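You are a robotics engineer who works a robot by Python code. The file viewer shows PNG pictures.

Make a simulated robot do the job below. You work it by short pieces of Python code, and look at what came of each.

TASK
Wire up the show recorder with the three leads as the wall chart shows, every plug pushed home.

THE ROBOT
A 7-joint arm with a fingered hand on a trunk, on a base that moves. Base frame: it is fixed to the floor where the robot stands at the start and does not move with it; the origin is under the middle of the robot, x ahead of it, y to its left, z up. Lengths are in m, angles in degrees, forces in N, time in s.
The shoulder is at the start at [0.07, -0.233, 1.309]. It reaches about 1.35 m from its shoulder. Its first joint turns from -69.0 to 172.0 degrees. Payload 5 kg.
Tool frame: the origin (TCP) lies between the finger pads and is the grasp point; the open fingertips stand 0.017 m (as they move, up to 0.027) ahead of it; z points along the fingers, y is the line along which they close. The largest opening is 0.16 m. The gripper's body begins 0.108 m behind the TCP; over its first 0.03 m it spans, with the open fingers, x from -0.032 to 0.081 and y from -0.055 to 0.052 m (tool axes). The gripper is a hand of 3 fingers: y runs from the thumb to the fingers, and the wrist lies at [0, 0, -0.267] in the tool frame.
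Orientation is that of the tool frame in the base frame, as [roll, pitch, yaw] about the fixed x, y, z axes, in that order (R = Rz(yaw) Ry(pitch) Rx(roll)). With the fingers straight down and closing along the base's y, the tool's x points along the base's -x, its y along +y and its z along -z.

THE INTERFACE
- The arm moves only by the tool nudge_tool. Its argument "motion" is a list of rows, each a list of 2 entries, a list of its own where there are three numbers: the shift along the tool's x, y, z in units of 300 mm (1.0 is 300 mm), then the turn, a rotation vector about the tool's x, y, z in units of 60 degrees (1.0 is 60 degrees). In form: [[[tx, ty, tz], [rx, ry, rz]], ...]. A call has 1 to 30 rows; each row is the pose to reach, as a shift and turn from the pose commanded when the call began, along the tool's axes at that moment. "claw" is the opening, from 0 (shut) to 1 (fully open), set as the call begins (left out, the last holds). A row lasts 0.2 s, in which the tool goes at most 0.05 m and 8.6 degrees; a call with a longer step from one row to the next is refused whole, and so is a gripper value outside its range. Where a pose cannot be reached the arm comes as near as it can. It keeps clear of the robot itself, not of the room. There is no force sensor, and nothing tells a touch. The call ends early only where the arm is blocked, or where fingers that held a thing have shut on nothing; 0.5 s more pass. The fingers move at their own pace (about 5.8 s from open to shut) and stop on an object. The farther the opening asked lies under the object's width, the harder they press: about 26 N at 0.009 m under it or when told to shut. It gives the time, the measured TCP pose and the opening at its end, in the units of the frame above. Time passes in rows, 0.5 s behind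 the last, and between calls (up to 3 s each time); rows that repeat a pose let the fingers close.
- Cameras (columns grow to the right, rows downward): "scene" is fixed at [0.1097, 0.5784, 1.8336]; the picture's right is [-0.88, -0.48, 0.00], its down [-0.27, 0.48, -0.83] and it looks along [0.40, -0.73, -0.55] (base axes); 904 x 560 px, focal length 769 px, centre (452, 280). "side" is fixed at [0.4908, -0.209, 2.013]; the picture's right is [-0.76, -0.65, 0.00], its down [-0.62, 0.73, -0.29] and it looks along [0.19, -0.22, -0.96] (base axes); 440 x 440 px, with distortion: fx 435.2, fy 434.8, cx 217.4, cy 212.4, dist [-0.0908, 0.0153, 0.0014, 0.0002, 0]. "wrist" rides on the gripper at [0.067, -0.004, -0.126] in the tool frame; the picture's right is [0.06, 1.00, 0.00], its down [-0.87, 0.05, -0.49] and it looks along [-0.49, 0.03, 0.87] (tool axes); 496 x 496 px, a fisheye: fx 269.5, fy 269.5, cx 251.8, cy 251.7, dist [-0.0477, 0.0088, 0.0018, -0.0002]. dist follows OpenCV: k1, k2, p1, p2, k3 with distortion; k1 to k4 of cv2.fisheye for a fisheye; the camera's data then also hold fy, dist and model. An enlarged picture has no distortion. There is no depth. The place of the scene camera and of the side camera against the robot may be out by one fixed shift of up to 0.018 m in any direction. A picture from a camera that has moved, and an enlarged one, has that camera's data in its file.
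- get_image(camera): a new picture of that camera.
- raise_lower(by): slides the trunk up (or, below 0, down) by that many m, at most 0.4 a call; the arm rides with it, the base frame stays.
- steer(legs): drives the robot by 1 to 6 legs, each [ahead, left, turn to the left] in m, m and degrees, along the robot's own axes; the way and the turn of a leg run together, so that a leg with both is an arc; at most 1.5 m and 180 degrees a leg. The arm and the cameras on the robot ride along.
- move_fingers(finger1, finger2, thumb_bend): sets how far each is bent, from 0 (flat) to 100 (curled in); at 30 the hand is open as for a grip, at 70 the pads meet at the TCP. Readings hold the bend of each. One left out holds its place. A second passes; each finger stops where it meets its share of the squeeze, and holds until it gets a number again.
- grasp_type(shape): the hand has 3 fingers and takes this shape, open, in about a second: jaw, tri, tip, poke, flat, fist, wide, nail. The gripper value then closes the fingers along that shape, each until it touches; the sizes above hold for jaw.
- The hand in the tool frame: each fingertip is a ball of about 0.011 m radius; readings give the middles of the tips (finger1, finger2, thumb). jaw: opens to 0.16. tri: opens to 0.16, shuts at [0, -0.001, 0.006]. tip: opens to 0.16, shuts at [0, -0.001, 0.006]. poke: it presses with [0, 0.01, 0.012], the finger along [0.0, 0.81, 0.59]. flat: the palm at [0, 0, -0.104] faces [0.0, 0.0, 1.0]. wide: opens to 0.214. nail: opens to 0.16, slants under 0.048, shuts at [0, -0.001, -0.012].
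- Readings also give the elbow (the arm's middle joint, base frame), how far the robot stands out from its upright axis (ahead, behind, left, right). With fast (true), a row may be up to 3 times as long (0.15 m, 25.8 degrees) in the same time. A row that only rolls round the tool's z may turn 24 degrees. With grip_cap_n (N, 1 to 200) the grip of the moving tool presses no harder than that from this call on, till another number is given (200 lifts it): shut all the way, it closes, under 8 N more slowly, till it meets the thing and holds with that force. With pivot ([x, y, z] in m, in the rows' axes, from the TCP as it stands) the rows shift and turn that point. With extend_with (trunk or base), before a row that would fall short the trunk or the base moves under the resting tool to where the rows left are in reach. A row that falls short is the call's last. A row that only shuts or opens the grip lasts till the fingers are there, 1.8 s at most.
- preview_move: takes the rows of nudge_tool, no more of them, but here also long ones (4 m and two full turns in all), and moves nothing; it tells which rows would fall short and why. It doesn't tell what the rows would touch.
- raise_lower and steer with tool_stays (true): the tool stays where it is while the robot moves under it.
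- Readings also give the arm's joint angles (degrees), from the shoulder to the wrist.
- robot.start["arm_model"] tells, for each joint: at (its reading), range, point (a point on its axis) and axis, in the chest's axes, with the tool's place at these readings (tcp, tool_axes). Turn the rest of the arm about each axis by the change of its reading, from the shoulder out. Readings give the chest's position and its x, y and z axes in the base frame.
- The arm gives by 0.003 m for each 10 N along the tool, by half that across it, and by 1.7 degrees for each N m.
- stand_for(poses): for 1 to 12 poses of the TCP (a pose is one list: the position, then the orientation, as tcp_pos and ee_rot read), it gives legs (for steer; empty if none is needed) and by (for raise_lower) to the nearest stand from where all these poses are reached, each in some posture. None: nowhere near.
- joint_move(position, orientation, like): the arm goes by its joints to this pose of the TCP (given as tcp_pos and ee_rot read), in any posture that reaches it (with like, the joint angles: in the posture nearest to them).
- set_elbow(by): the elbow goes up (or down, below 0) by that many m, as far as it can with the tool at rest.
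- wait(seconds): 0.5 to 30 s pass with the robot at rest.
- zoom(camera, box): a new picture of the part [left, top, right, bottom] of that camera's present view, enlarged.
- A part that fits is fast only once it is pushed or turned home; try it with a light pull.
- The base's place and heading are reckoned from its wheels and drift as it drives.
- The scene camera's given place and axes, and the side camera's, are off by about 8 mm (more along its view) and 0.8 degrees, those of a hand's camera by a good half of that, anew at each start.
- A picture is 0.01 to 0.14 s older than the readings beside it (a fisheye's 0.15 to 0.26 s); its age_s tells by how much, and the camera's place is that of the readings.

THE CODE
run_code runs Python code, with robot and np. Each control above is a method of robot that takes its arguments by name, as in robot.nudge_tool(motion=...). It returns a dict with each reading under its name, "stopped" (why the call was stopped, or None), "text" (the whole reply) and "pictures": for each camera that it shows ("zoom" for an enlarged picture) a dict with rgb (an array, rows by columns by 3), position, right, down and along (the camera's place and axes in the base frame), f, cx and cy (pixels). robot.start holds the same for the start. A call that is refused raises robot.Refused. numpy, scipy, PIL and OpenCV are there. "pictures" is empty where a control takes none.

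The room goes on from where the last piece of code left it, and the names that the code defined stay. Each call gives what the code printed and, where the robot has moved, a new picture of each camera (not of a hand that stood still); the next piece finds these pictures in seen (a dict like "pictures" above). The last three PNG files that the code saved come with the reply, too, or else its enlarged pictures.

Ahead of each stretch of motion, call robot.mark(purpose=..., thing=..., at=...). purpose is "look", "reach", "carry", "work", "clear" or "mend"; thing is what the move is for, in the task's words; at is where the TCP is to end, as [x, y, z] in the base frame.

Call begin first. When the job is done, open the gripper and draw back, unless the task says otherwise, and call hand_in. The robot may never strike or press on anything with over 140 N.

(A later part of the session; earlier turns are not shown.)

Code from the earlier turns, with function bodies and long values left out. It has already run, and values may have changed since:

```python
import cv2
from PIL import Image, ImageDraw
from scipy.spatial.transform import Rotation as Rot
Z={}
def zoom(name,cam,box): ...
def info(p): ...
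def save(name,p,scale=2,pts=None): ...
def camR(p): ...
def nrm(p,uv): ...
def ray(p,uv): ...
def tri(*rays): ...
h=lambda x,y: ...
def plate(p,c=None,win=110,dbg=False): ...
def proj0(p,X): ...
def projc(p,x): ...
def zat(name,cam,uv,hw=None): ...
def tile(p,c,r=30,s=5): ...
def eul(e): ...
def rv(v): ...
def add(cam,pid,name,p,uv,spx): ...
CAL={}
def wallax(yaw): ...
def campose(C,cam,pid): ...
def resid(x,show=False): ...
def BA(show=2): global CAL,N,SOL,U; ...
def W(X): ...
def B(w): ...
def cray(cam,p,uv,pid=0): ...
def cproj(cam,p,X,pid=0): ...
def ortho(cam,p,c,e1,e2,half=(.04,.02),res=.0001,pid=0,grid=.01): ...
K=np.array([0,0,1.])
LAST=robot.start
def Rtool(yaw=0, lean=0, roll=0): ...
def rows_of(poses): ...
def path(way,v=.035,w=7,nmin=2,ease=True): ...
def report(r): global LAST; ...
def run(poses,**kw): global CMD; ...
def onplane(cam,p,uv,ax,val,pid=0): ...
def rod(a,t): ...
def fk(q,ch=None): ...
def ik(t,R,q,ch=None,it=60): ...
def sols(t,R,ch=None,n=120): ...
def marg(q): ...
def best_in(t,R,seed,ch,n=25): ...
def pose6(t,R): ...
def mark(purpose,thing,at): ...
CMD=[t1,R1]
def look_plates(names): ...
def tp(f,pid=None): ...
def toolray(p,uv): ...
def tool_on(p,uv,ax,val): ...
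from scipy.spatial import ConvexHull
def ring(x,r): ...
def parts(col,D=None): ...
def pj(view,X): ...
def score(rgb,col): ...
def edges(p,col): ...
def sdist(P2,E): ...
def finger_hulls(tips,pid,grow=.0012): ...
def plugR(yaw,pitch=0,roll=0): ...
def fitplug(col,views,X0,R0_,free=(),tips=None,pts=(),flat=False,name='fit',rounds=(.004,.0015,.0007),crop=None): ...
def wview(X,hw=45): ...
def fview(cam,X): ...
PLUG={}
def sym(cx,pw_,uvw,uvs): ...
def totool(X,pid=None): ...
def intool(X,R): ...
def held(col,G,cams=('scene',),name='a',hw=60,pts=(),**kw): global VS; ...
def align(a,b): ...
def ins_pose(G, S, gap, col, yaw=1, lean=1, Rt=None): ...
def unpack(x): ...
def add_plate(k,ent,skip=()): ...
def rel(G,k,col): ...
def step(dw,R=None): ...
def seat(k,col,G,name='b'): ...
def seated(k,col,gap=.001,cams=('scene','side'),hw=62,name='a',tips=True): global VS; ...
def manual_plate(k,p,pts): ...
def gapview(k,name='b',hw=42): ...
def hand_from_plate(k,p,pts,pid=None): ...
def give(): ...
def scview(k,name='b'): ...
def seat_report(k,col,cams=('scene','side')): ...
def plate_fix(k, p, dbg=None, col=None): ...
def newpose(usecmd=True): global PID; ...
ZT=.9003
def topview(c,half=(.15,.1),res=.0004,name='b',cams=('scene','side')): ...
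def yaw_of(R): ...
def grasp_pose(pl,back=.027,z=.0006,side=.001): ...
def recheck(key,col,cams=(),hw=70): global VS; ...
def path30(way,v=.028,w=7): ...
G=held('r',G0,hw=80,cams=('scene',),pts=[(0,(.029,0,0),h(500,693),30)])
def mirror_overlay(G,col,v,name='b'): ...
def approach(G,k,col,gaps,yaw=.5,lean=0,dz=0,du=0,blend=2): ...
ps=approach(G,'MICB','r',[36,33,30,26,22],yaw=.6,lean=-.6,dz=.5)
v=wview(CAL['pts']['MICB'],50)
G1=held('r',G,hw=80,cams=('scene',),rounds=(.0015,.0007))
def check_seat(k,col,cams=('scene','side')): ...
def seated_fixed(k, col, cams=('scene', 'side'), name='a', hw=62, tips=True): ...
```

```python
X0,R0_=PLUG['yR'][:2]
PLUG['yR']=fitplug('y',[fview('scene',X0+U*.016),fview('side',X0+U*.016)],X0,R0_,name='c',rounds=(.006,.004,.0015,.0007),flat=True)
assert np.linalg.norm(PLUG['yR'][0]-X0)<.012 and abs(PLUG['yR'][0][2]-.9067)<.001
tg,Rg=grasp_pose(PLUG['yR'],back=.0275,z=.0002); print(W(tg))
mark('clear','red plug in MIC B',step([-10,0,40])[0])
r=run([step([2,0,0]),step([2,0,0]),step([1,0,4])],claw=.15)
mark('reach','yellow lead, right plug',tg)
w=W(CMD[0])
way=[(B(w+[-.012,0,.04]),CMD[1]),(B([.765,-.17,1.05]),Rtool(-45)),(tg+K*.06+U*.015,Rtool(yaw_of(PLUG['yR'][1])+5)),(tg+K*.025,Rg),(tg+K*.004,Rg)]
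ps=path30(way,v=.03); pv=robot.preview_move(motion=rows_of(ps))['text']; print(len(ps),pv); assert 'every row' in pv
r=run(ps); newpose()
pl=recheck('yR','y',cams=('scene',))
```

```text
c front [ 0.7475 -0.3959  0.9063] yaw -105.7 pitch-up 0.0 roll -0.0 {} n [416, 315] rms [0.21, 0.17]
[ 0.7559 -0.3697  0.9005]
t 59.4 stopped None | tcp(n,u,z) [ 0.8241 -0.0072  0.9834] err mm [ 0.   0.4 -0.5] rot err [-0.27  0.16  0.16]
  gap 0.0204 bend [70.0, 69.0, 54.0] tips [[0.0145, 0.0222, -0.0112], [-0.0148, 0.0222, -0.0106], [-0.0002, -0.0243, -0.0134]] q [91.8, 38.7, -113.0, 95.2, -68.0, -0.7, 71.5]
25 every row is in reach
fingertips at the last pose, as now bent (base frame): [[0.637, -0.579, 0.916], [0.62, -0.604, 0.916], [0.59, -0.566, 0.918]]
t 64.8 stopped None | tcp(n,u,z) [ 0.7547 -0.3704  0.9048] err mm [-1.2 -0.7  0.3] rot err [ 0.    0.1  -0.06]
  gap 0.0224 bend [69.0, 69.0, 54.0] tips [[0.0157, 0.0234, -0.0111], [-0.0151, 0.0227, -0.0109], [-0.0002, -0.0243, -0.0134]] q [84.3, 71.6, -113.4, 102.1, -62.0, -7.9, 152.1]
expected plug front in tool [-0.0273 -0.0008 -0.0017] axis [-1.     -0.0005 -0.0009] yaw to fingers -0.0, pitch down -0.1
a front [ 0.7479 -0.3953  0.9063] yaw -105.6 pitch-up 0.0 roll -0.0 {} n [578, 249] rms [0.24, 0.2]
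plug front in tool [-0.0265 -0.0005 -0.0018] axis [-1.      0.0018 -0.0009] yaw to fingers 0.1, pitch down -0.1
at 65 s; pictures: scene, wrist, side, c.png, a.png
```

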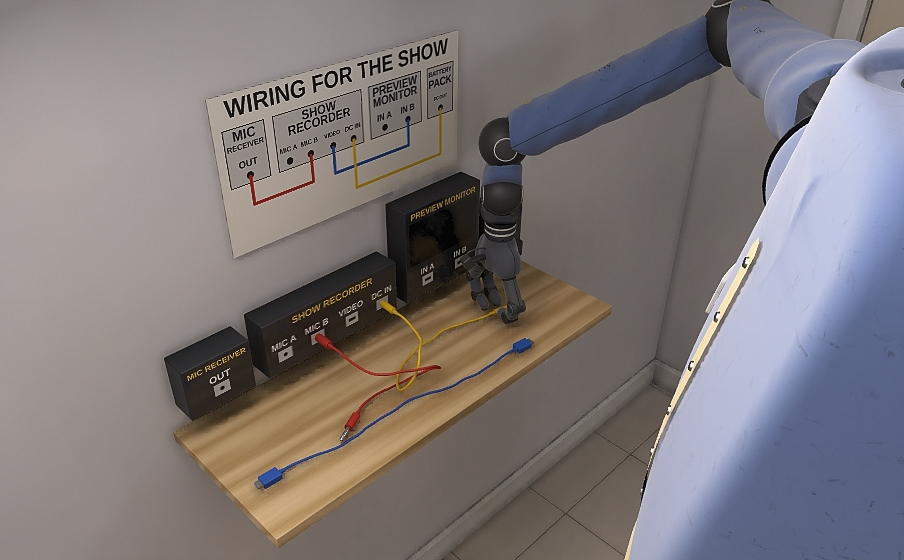

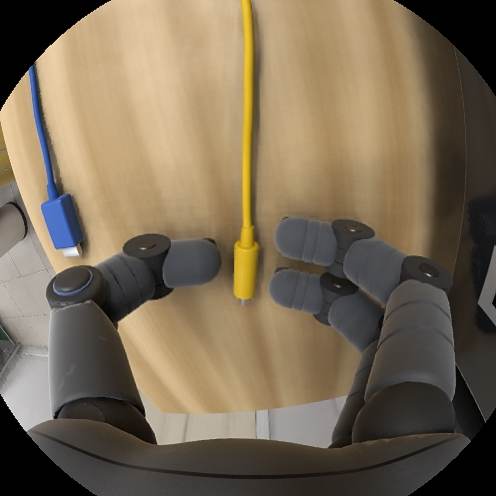

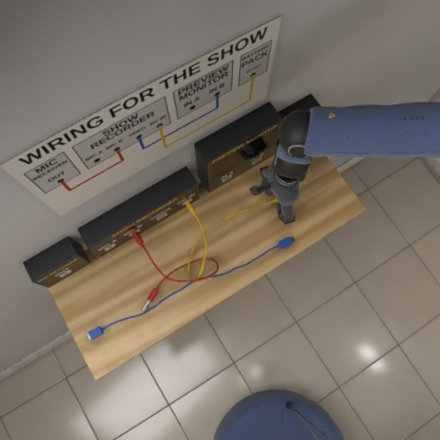

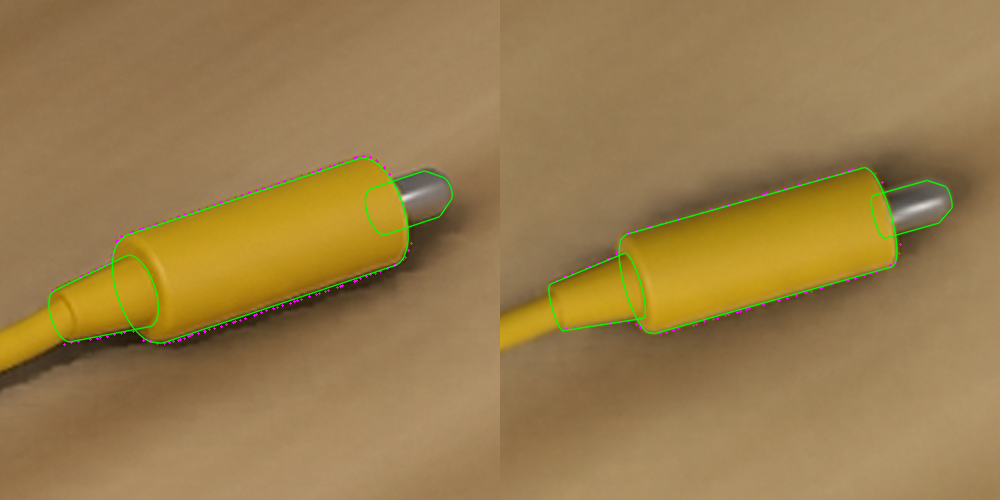

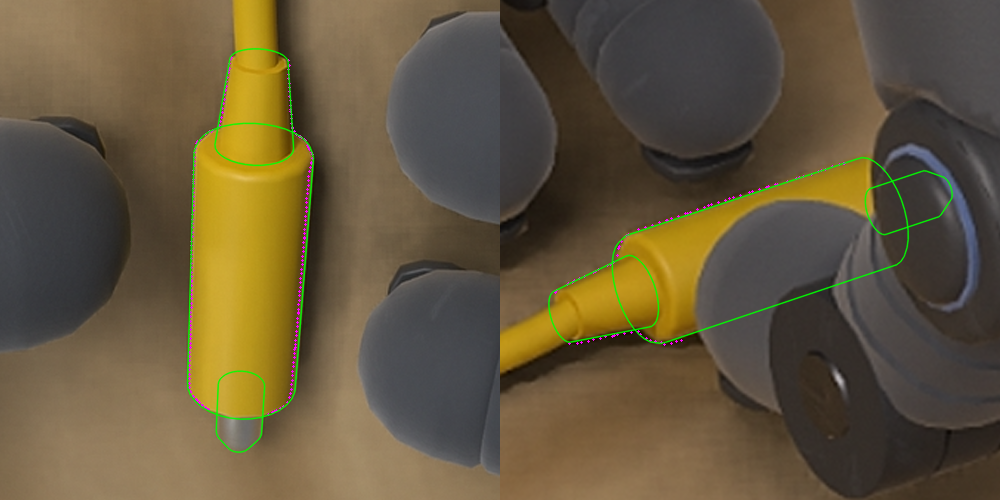

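```python
p1=(CMD[0]+CMD[1][:,0]*.0015-K*.0044,CMD[1])
r=run([p1]*7,claw=0,grip_cap_n=7)
newpose(); G=intool(*pl[:2]); G0=held('y',G,hw=60,flat=True); save('b',VS[0][1],2)
T=seated_fixed('MICB','r',name='c',hw=0)
```

```text
t 66.3 stopped None | tcp(n,u,z) [ 0.7571 -0.3674  0.9012] err mm [0.8 0.9 1.1] rot err [ 0.    0.1  -0.06]
  gap 0.0038 bend [74.0, 74.0, 59.0] tips [[0.015, 0.0114, -0.0112], [-0.0146, 0.0108, -0.0111], [0.0005, -0.0156, -0.0136]] q [83.9, 71.2, -113.4, 101.8, -61.6, -8.0, 152.1]
plug front in tool [-0.0285 -0.0009 -0.006 ] axis [-1.      0.0018 -0.0009] yaw to fingers 0.1, pitch down -0.1
a front [ 0.7433 -0.3938  0.9061] yaw -114.2 pitch-up 0.0 roll -0.0 {} n [308, 72] rms [0.21, 0.32]
plug front in tool [-0.0283 -0.0057 -0.0057] axis [-0.9889 -0.1484 -0.0009] yaw to fingers -8.5, pitch down -0.1
   MICB scene gap mm -0.4 contrast 75
   MICB side gap mm -0.1 contrast 121
at 66 s; pictures: scene, wrist, side, a.png, b.png, c.png
```

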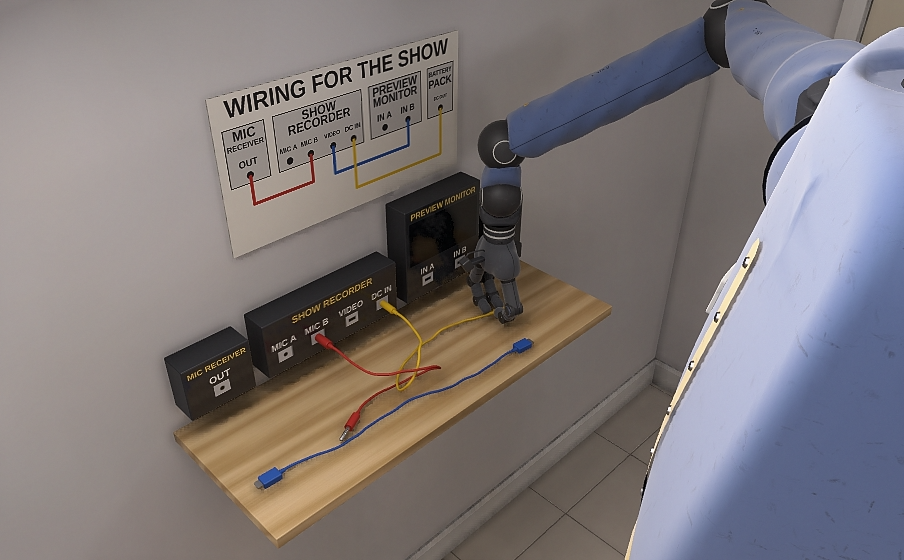

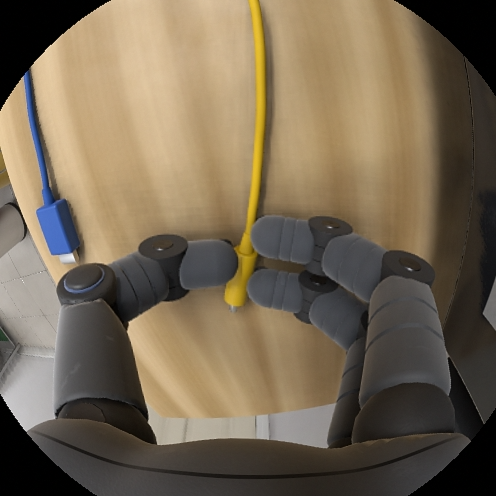

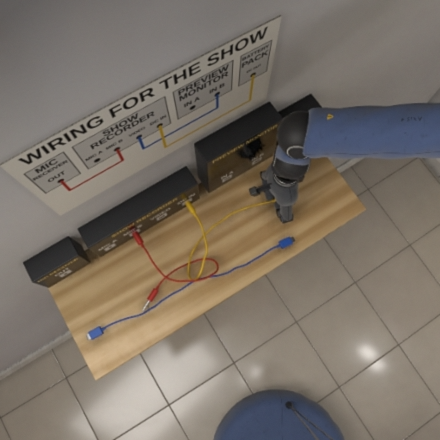

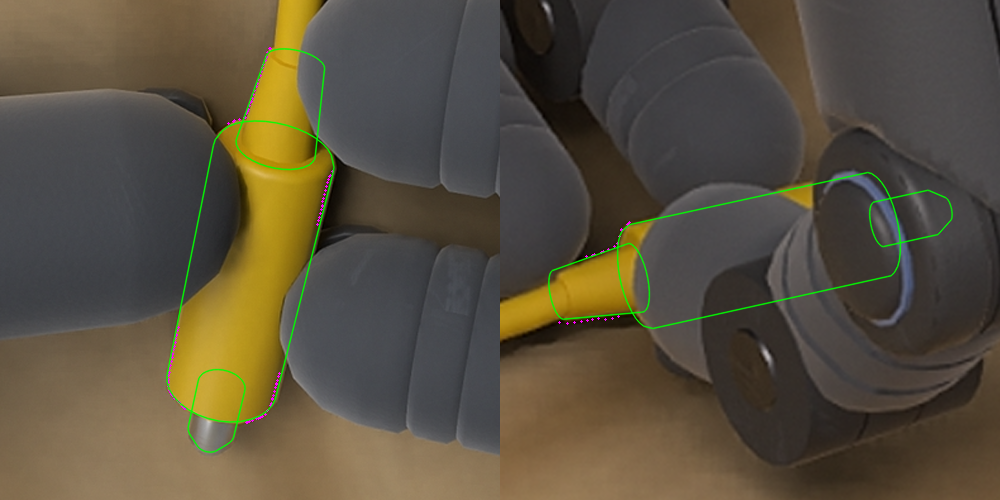

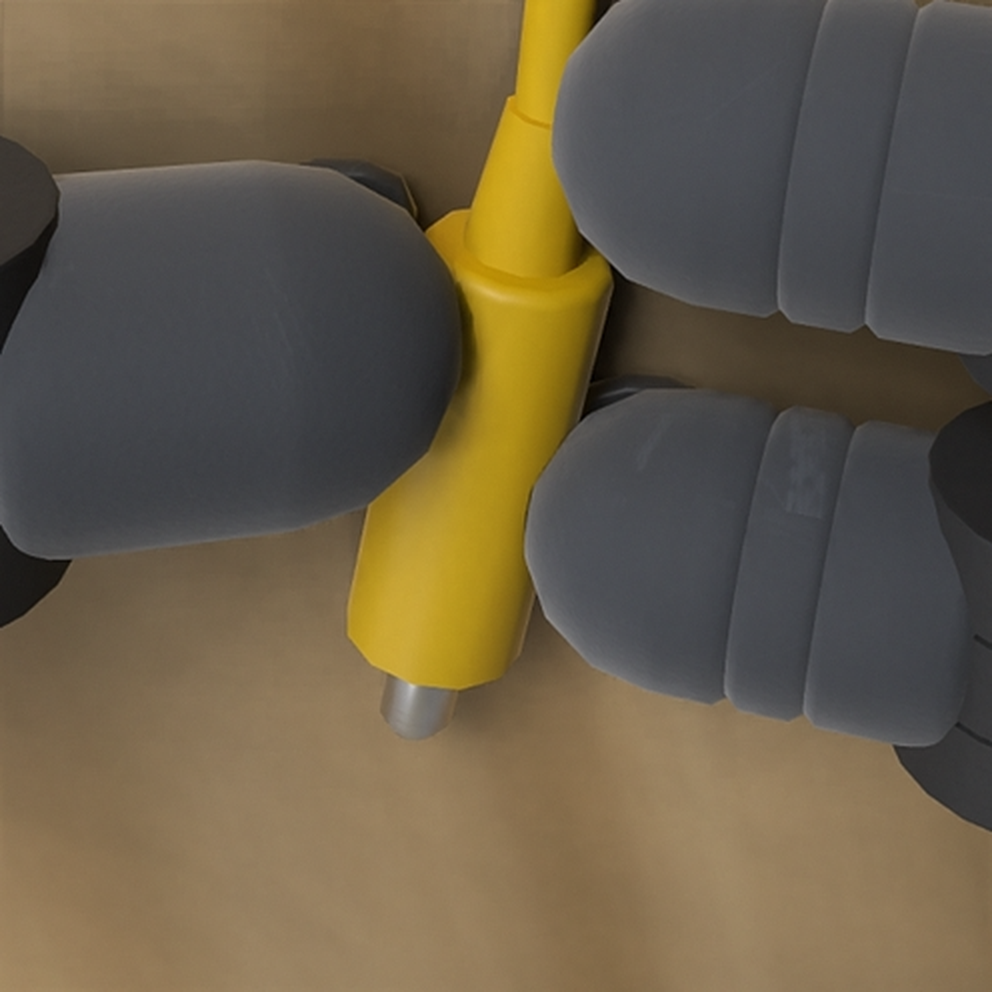

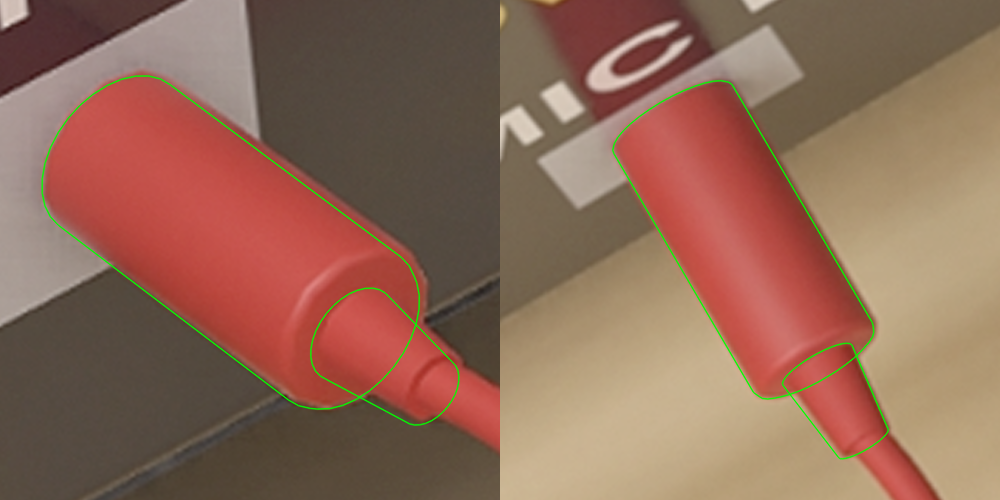

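```python
S=CAL['pts']['DCOUT']-K*.0004
mark('carry','yellow lead, right plug to DC OUT',ins_pose(G0,S,0,'y')[0])
w=W(CMD[0])
r=run([tuple(CMD)]+path([(B(w+[0,0,.015]),CMD[1]),(B(w+[-.003,-.025,.05]),Rtool(-85))],v=.012),claw=0,grip_cap_n=25)
newpose(); G=held('y',G0,hw=60,cams=('scene','side')); save('b',VS[0][1],2)
```

```text
t 68.2 stopped None | tcp(n,u,z) [ 0.7523 -0.3939  0.9505] err mm [-1.  -0.7  0.4] rot err [ 0.3  -0.1  -0.06]
  gap 0.0019 bend [74.0, 74.0, 60.0] tips [[0.0143, 0.0103, -0.0115], [-0.0146, 0.0108, -0.0111], [0.0003, -0.0151, -0.0128]] q [90.8, 74.7, -115.3, 104.1, -66.5, -5.9, 130.5]
a front [ 0.7505 -0.422   0.9565] yaw -92.4 pitch-up 3.5 roll -0.2 {} n [283, 101, 67] rms [0.17, 0.11, 0.14]
plug front in tool [-0.0283 -0.0051 -0.0063] axis [-0.9899 -0.1288 -0.0593] yaw to fingers -7.4, pitch down -3.4
at 68 s; pictures: scene, wrist, side, a.png, b.png
```

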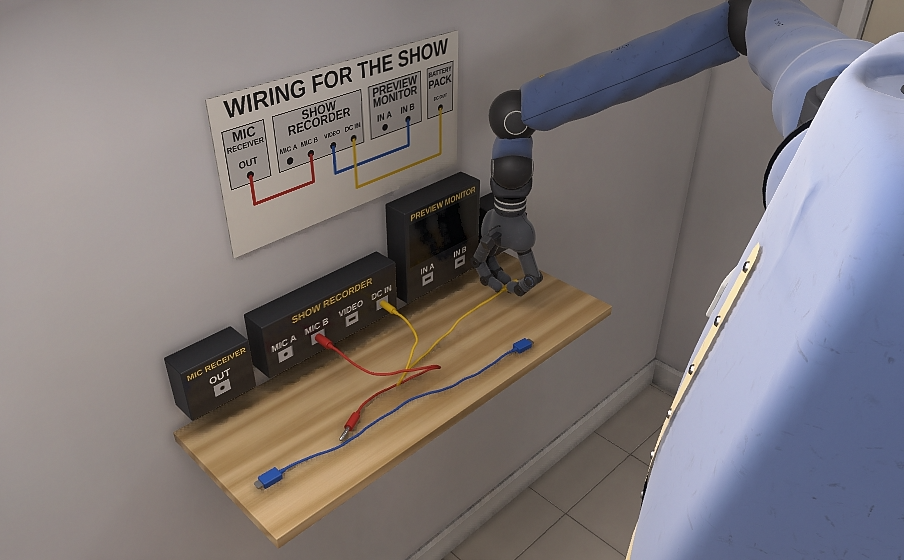

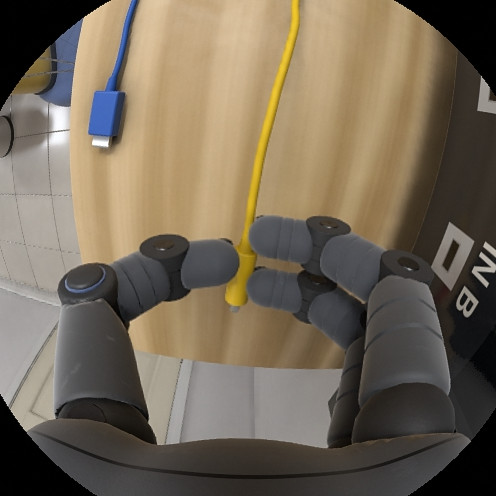

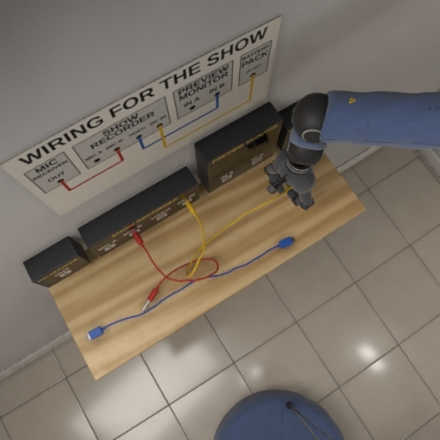

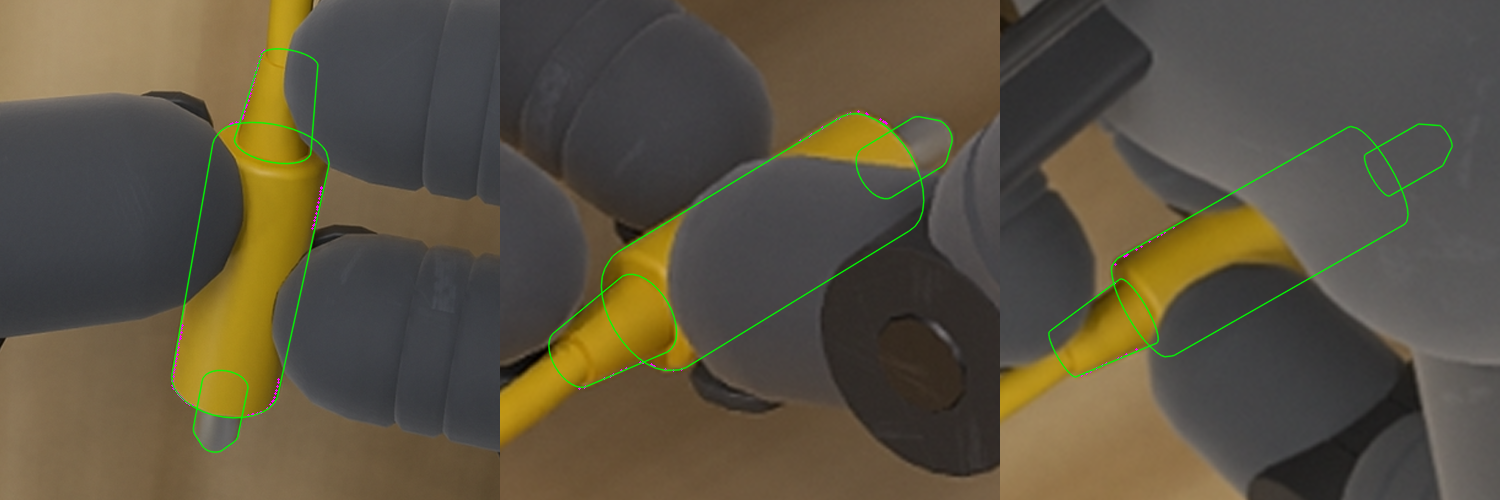

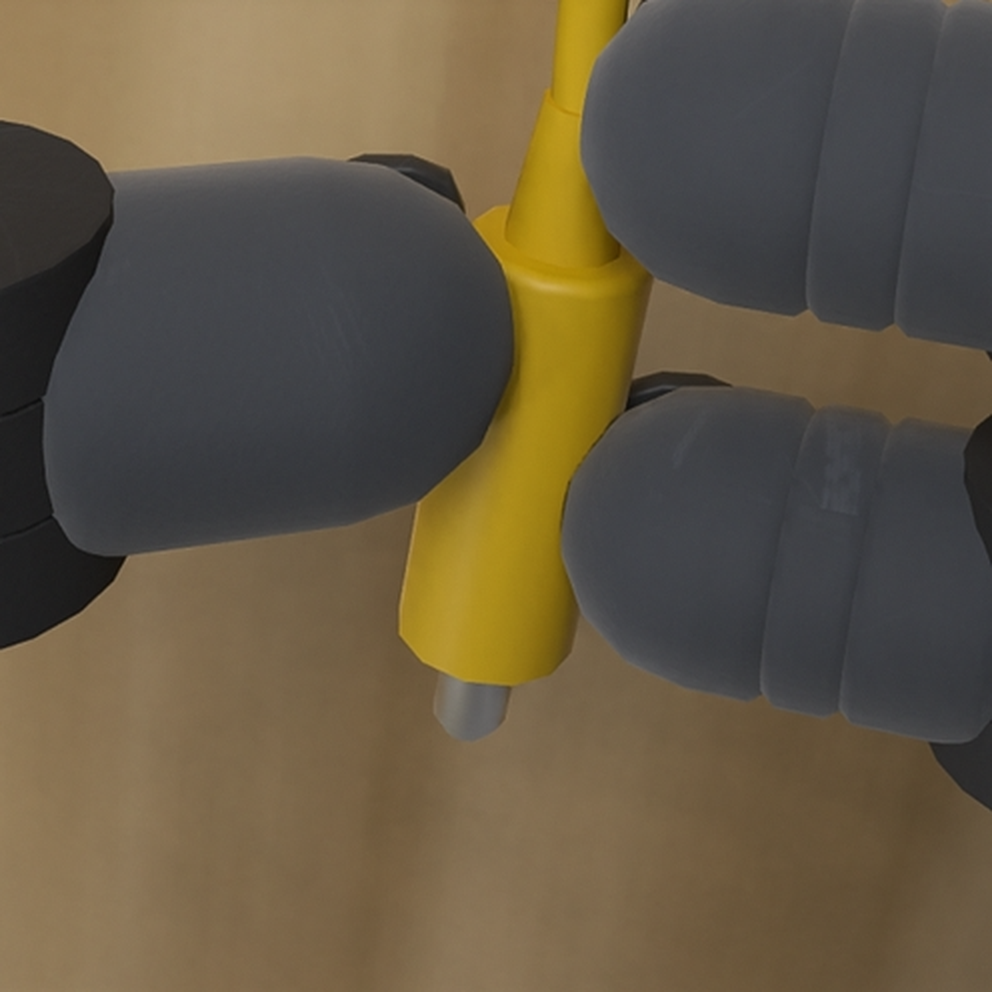

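```python
G0=G
pre=ins_pose(G0,S,.016,'y',yaw=0,lean=-.6); print(W(pre[0]))
way=[(B([.76,-.46,.975]),Rtool(-40)),(pre[0]-N*.018+U*.002,Rtool(-2,2)),pre]
ps=path30(way); pv=robot.preview_move(motion=rows_of(ps))['text']; print(len(ps),pv); assert 'every row' in pv
r=run(ps); newpose(); give()
v=wview(CAL['pts']['DCOUT'],50); plate_fix('DCOUT',v[1])
G=held('y',G0,hw=60,cams=('scene','side'),rounds=(.0015,.0007)); rel(G,'DCOUT','y'); rel(G0,'DCOUT','y'); mirror_overlay(G0,'y',VS[0])
```

```text
[ 0.8071 -0.4966  0.9794]
17 every row is in reach
fingertips at the last pose, as now bent (base frame): [[0.609, -0.704, 0.992], [0.638, -0.708, 0.99], [0.619, -0.731, 0.992]]
t 72.0 stopped None | tcp(n,u,z) [ 0.8063 -0.4977  0.9805] err mm [-0.9 -1.2  1.1] rot err [0.1  0.19 0.05]
  gap 0.0012 bend [74.0, 74.0, 60.0] tips [[0.0143, 0.0103, -0.0115], [-0.0146, 0.0108, -0.0111], [0.0003, -0.0151, -0.0128]] q [97.0, 75.5, -118.9, 90.7, -70.4, 2.4, 25.0]
cmd - fk (mm) [  4.1  -5.9 -13.1] chest [ 0.008  -0.0092  1.5046]
plate fix mm [ 0.7  1.  -0.9] edges [40 32 40 39] med res px 0.21 | hand - cmd [ 0.5  0.7 -0.6]
a front [ 0.8381 -0.4962  0.9811] yaw 2.3 pitch-up -6.6 roll -0.3 {} n [245, 0, 9] rms [0.19, None, 0.38]
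plug front in tool [-0.03   -0.0043 -0.0038] axis [-0.9941 -0.0881  0.0638] yaw to fingers -5.1, pitch down 3.7
tip - socket (n,u,z) mm [-5.   2.1 -4.8] front [-13.9   1.8  -3.7]
tip - socket (n,u,z) mm [-6.5  0.7 -1.1] front [-15.5   0.7  -1.2]
at 72 s; pictures: scene, wrist, side, a.png, b.png
```

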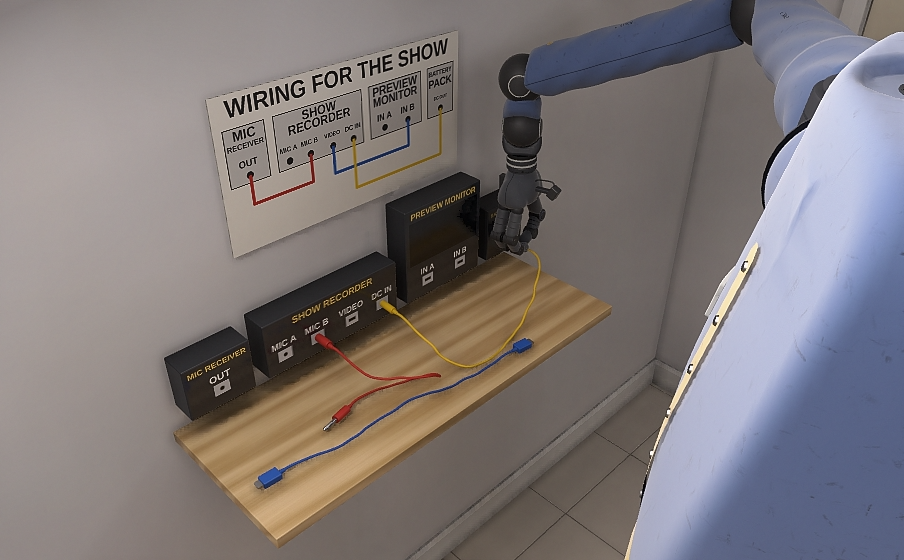

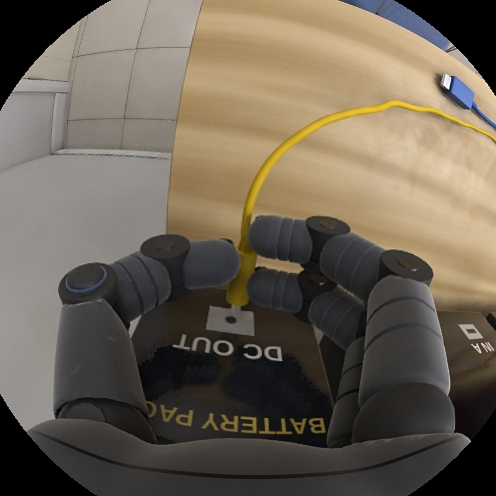

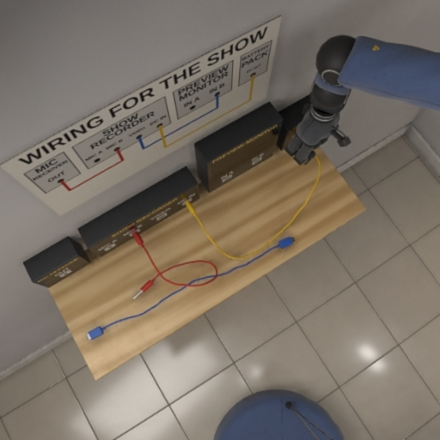

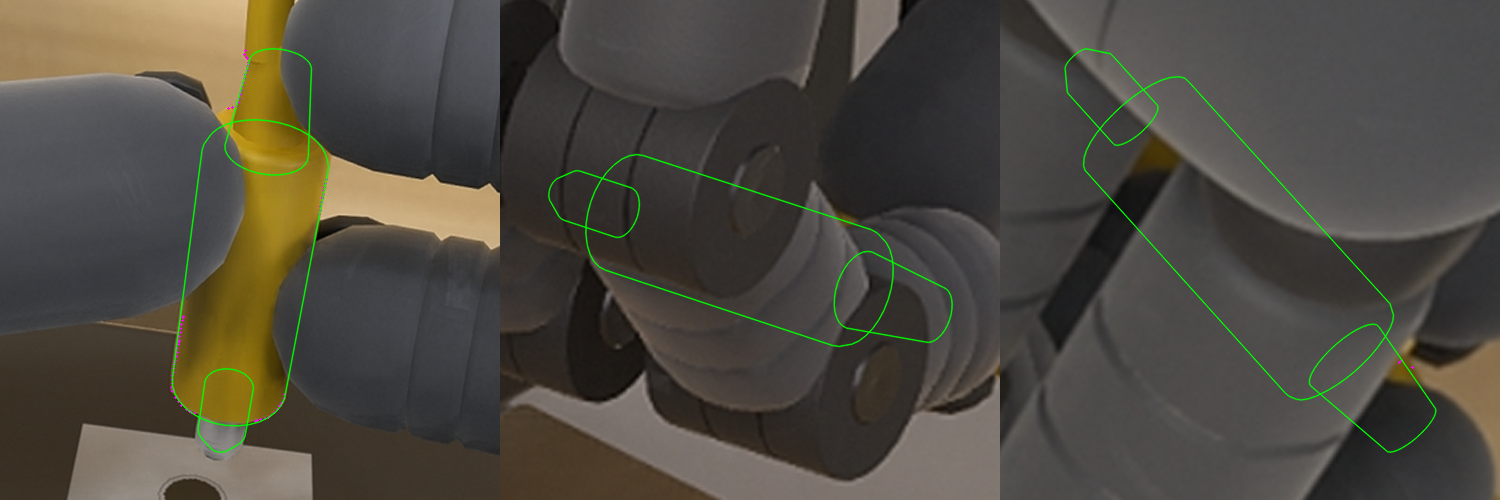

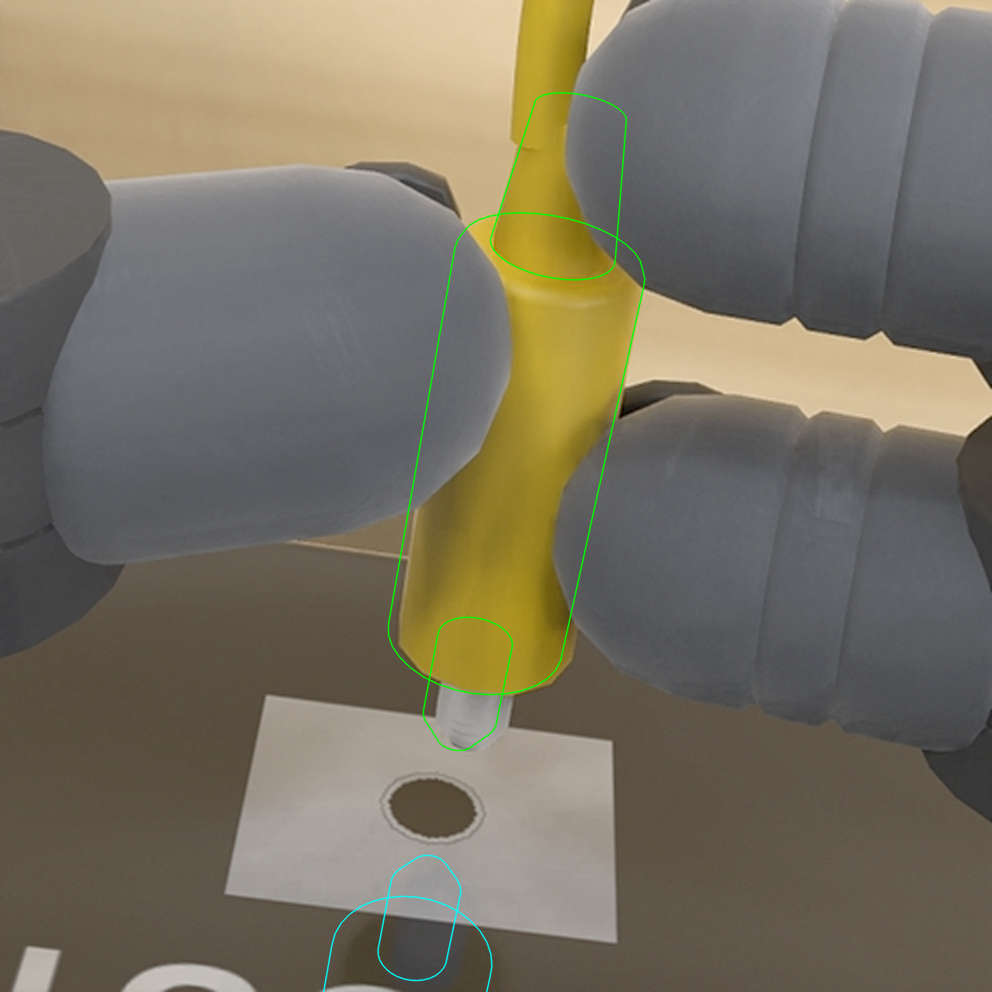

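```python
G=(np.array([-.0283,-.0043,-.0061]),align(G0[1][:,0],np.array([-.994,-.099,-.047]))@G0[1]); rel(G,'DCOUT','y'); mirror_overlay(G,'y',VS[0],name='c')
ps=approach(G,'DCOUT','y',[14,11.5,8.5,5.5],yaw=0,lean=0)
mark('work','yellow plug into DC OUT',ps[-1][0]+N*.0055)
r=run(ps); newpose(); give()
v=wview(CAL['pts']['DCOUT']-N*.012,58); plate_fix('DCOUT',v[1]); rel(G,'DCOUT','y'); mirror_overlay(G,'y',v)
```

```text
tip - socket (n,u,z) mm [-6.6  1.8 -1.4] front [-15.5   1.5  -1.3]
shift mm [10.1 -0.7  0.8] turn [-0.2 -0.2  1.7]
t 73.2 stopped None | tcp(n,u,z) [ 0.8162 -0.4977  0.98  ] err mm [-1.  -0.4 -0.3] rot err [ 0.08 -0.1   0.05]
  gap 0.0011 bend [74.0, 74.0, 60.0] tips [[0.0143, 0.0103, -0.0115], [-0.0146, 0.0108, -0.0111], [0.0003, -0.0151, -0.0128]] q [96.4, 74.8, -118.5, 89.4, -69.8, 2.7, 26.2]
cmd - fk (mm) [  3.9  -6.8 -10.5] chest [ 0.0067 -0.0077  1.5043]
plate fix mm [-0.3  0.8 -1.8] edges [34 13 40 34] med res px 0.1 | hand - cmd [-0.6  0.7 -1.8]
tip - socket (n,u,z) mm [ 2.4 -0.  -1.5] front [-6.6 -0.  -1.5]
at 73 s; pictures: scene, wrist, side, c.png, b.png
```

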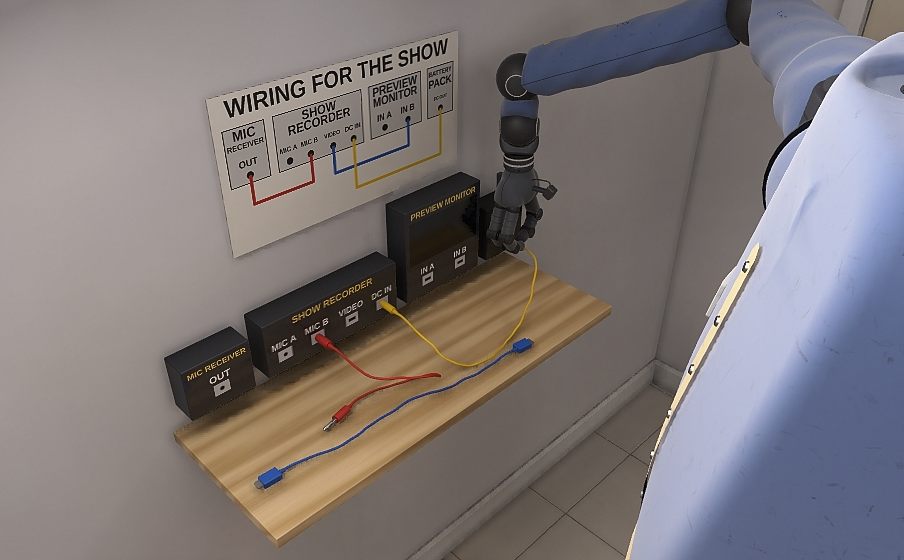

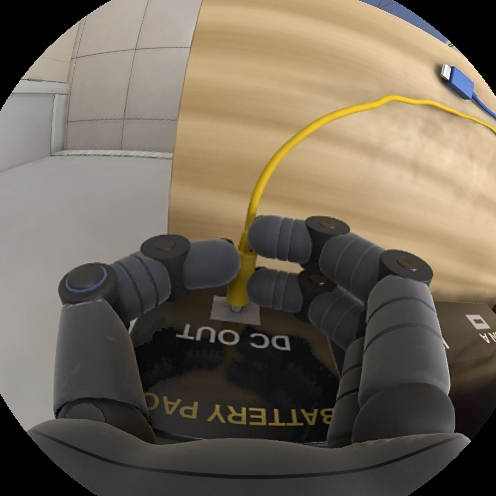

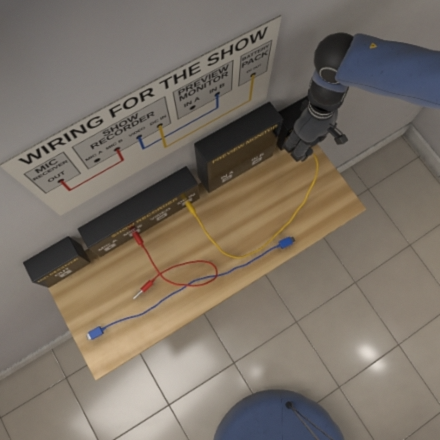

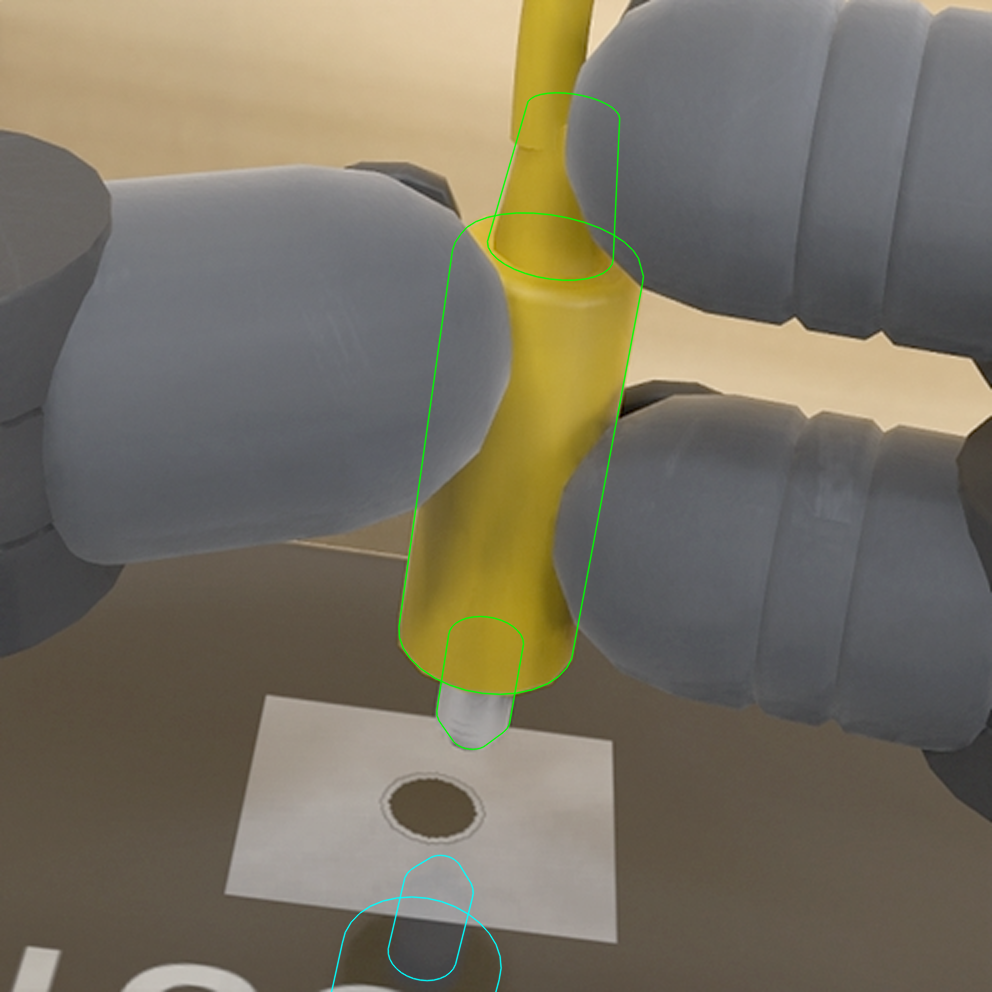

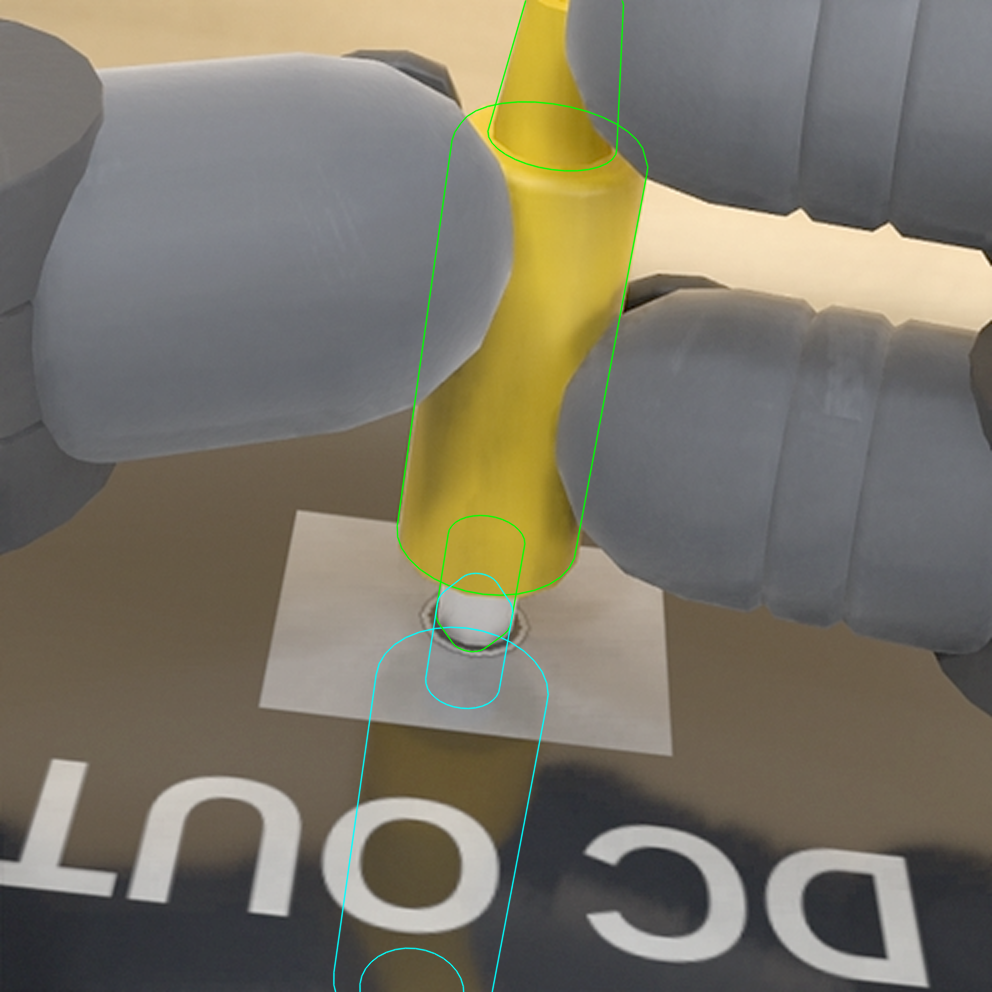

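```python
r=run([step([d,0,.4]) for d in (3,6,8.5,10.5,12,13,13,13)]); newpose(False); give()
T=check_seat('DCOUT','y',())
```

```text
t 74.9 stopped None | tcp(n,u,z) [ 0.8228 -0.4977  0.9789] err mm [-7.4 -0.5 -1.8] rot err [-0.01  0.2  -0.05]
  gap 0.0009 bend [74.0, 74.0, 60.0] tips [[0.0143, 0.0103, -0.0115], [-0.0146, 0.0108, -0.0111], [0.0003, -0.0151, -0.0128]] q [95.9, 73.7, -118.3, 87.5, -70.0, 3.7, 25.5]
cmd - fk (mm) [ 8.4 -6.  -8.7] chest [ 0.0045 -0.0067  1.5033]
plate fix mm [ 1.9  0.7 -0.3] edges [ 9  8 38 27] med res px 0.05 | hand - cmd [-5.6  0.3 -2.1]
   DCOUT wrist gap mm -0.3 contrast 115
at 75 s; pictures: scene, wrist, side, b.png, a.png
```

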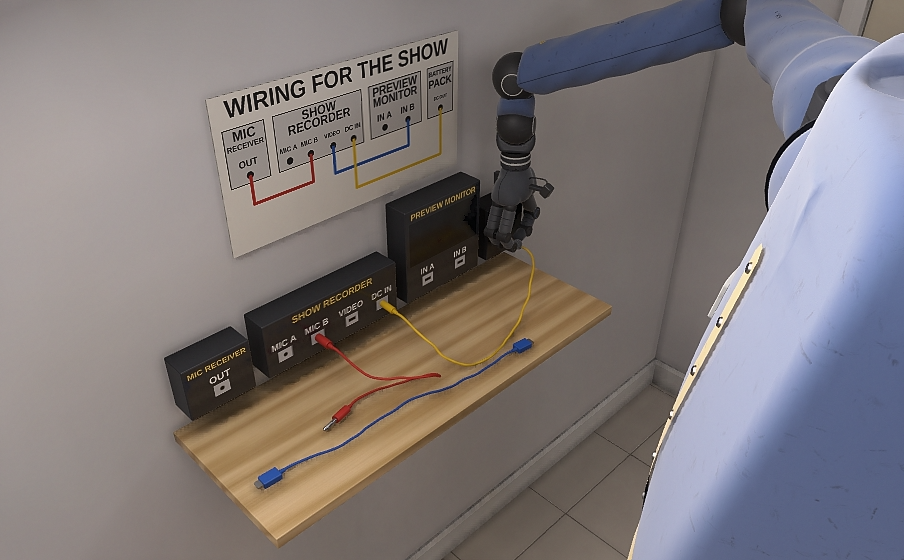

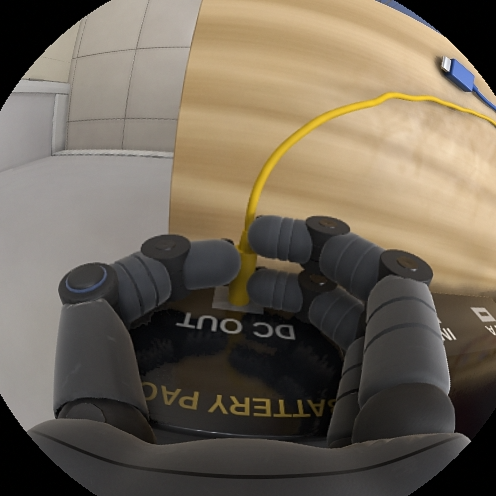

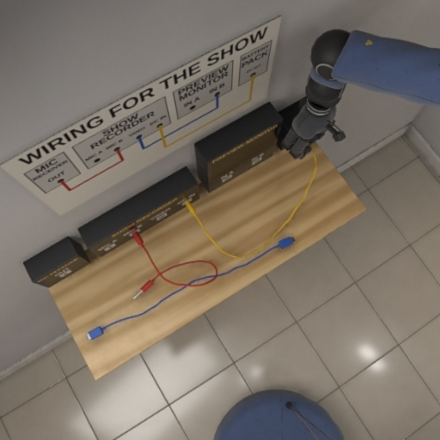

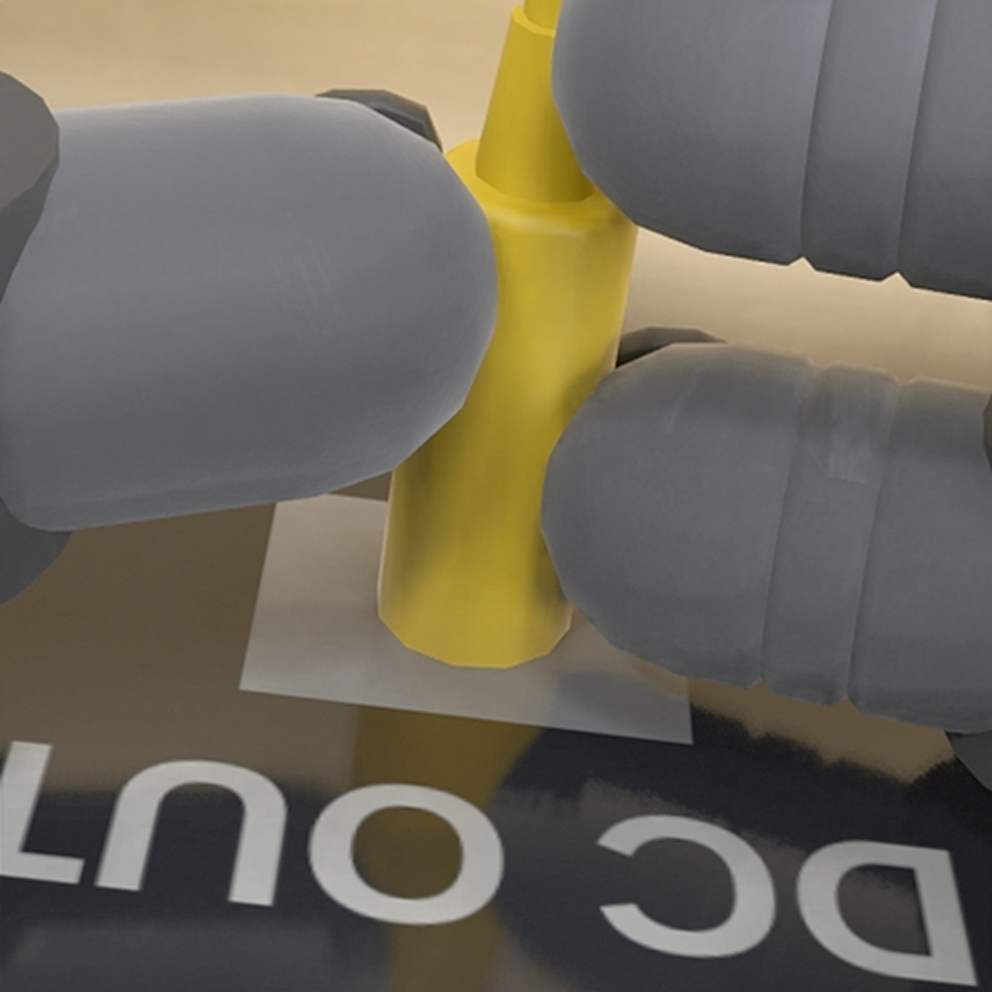

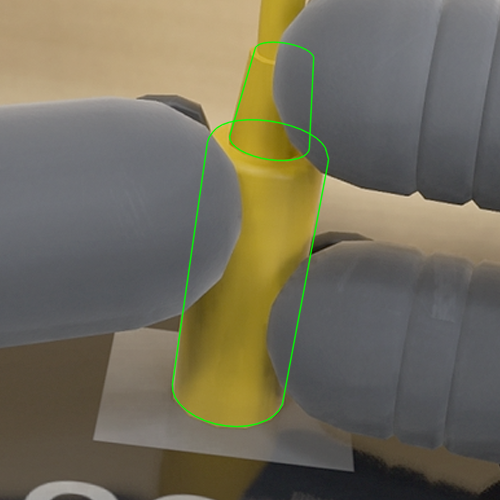

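```python
mark('work','light pull on the yellow plug in DC OUT',step([-8,0,0])[0])
r=run([step([d,0,0]) for d in (-3.5,-6.5,-8)]); newpose(False); give()
T=check_seat('DCOUT','y',())
_score=score
BT=[.0]
def score(rgb,col):
    if col!='b': return _score(rgb,col)
    a=cv2.GaussianBlur(rgb.astype(np.float32),(0,0),.8); R_,G_,B_=a[...,0],a[...,1],a[...,2]
    return (B_-R_)/(B_+R_+20)-BT[0]
X0=B([.6435,-.341,ZT+.006])
pb=fitplug('b',[('scene',Z['scene_bL'],0),('side',Z['side_bL'],0)],B([.7126,.215,.9065]),plugR(84),free=('w','hh','L'),flat=True,name='a')
PLUG['bR']=fitplug('b',[fview('scene',X0+U*.016),fview('side',X0+U*.016)],X0,plugR(-97),free=('w','hh','L'),flat=True,name='c')
topview(B([.70,-.31,ZT+.004]),half=(.15,.1),name='b')
```

```text
t 75.6 stopped None | tcp(n,u,z) [ 0.8227 -0.4973  0.9789] err mm [ 0.4 -0.1 -1.8] rot err [-0.01 -0.1  -0.05]
  gap 0.0009 bend [74.0, 74.0, 60.0] tips [[0.0143, 0.0103, -0.0115], [-0.0146, 0.0108, -0.0111], [0.0003, -0.0151, -0.0128]] q [96.0, 74.3, -118.0, 88.3, -70.0, 3.1, 25.8]
cmd - fk (mm) [  2.7  -5.5 -10.8] chest [ 0.0075 -0.0083  1.5038]
plate fix mm [ 2.   0.4 -0.2] edges [ 7  7 38 28] med res px 0.05 | hand - cmd [ 2.4  0.3 -2. ]
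   DCOUT wrist gap mm -0.4 contrast 106
a front [0.713  0.215  0.9061] yaw 83.0 pitch-up -0.0 roll -0.0 {'w': np.float64(10.4), 'hh': np.float64(6.11), 'L': np.float64(31.79)} n [662, 389] rms [0.07, 0.17]
c front [ 0.6446 -0.34    0.9064] yaw -96.9 pitch-up 0.0 roll -0.0 {'w': np.float64(10.43), 'hh': np.float64(6.07), 'L': np.float64(31.9)} n [456, 374] rms [0.1, 0.13]
at 76 s; pictures: scene, wrist, side, a.png, c.png, b.png
```

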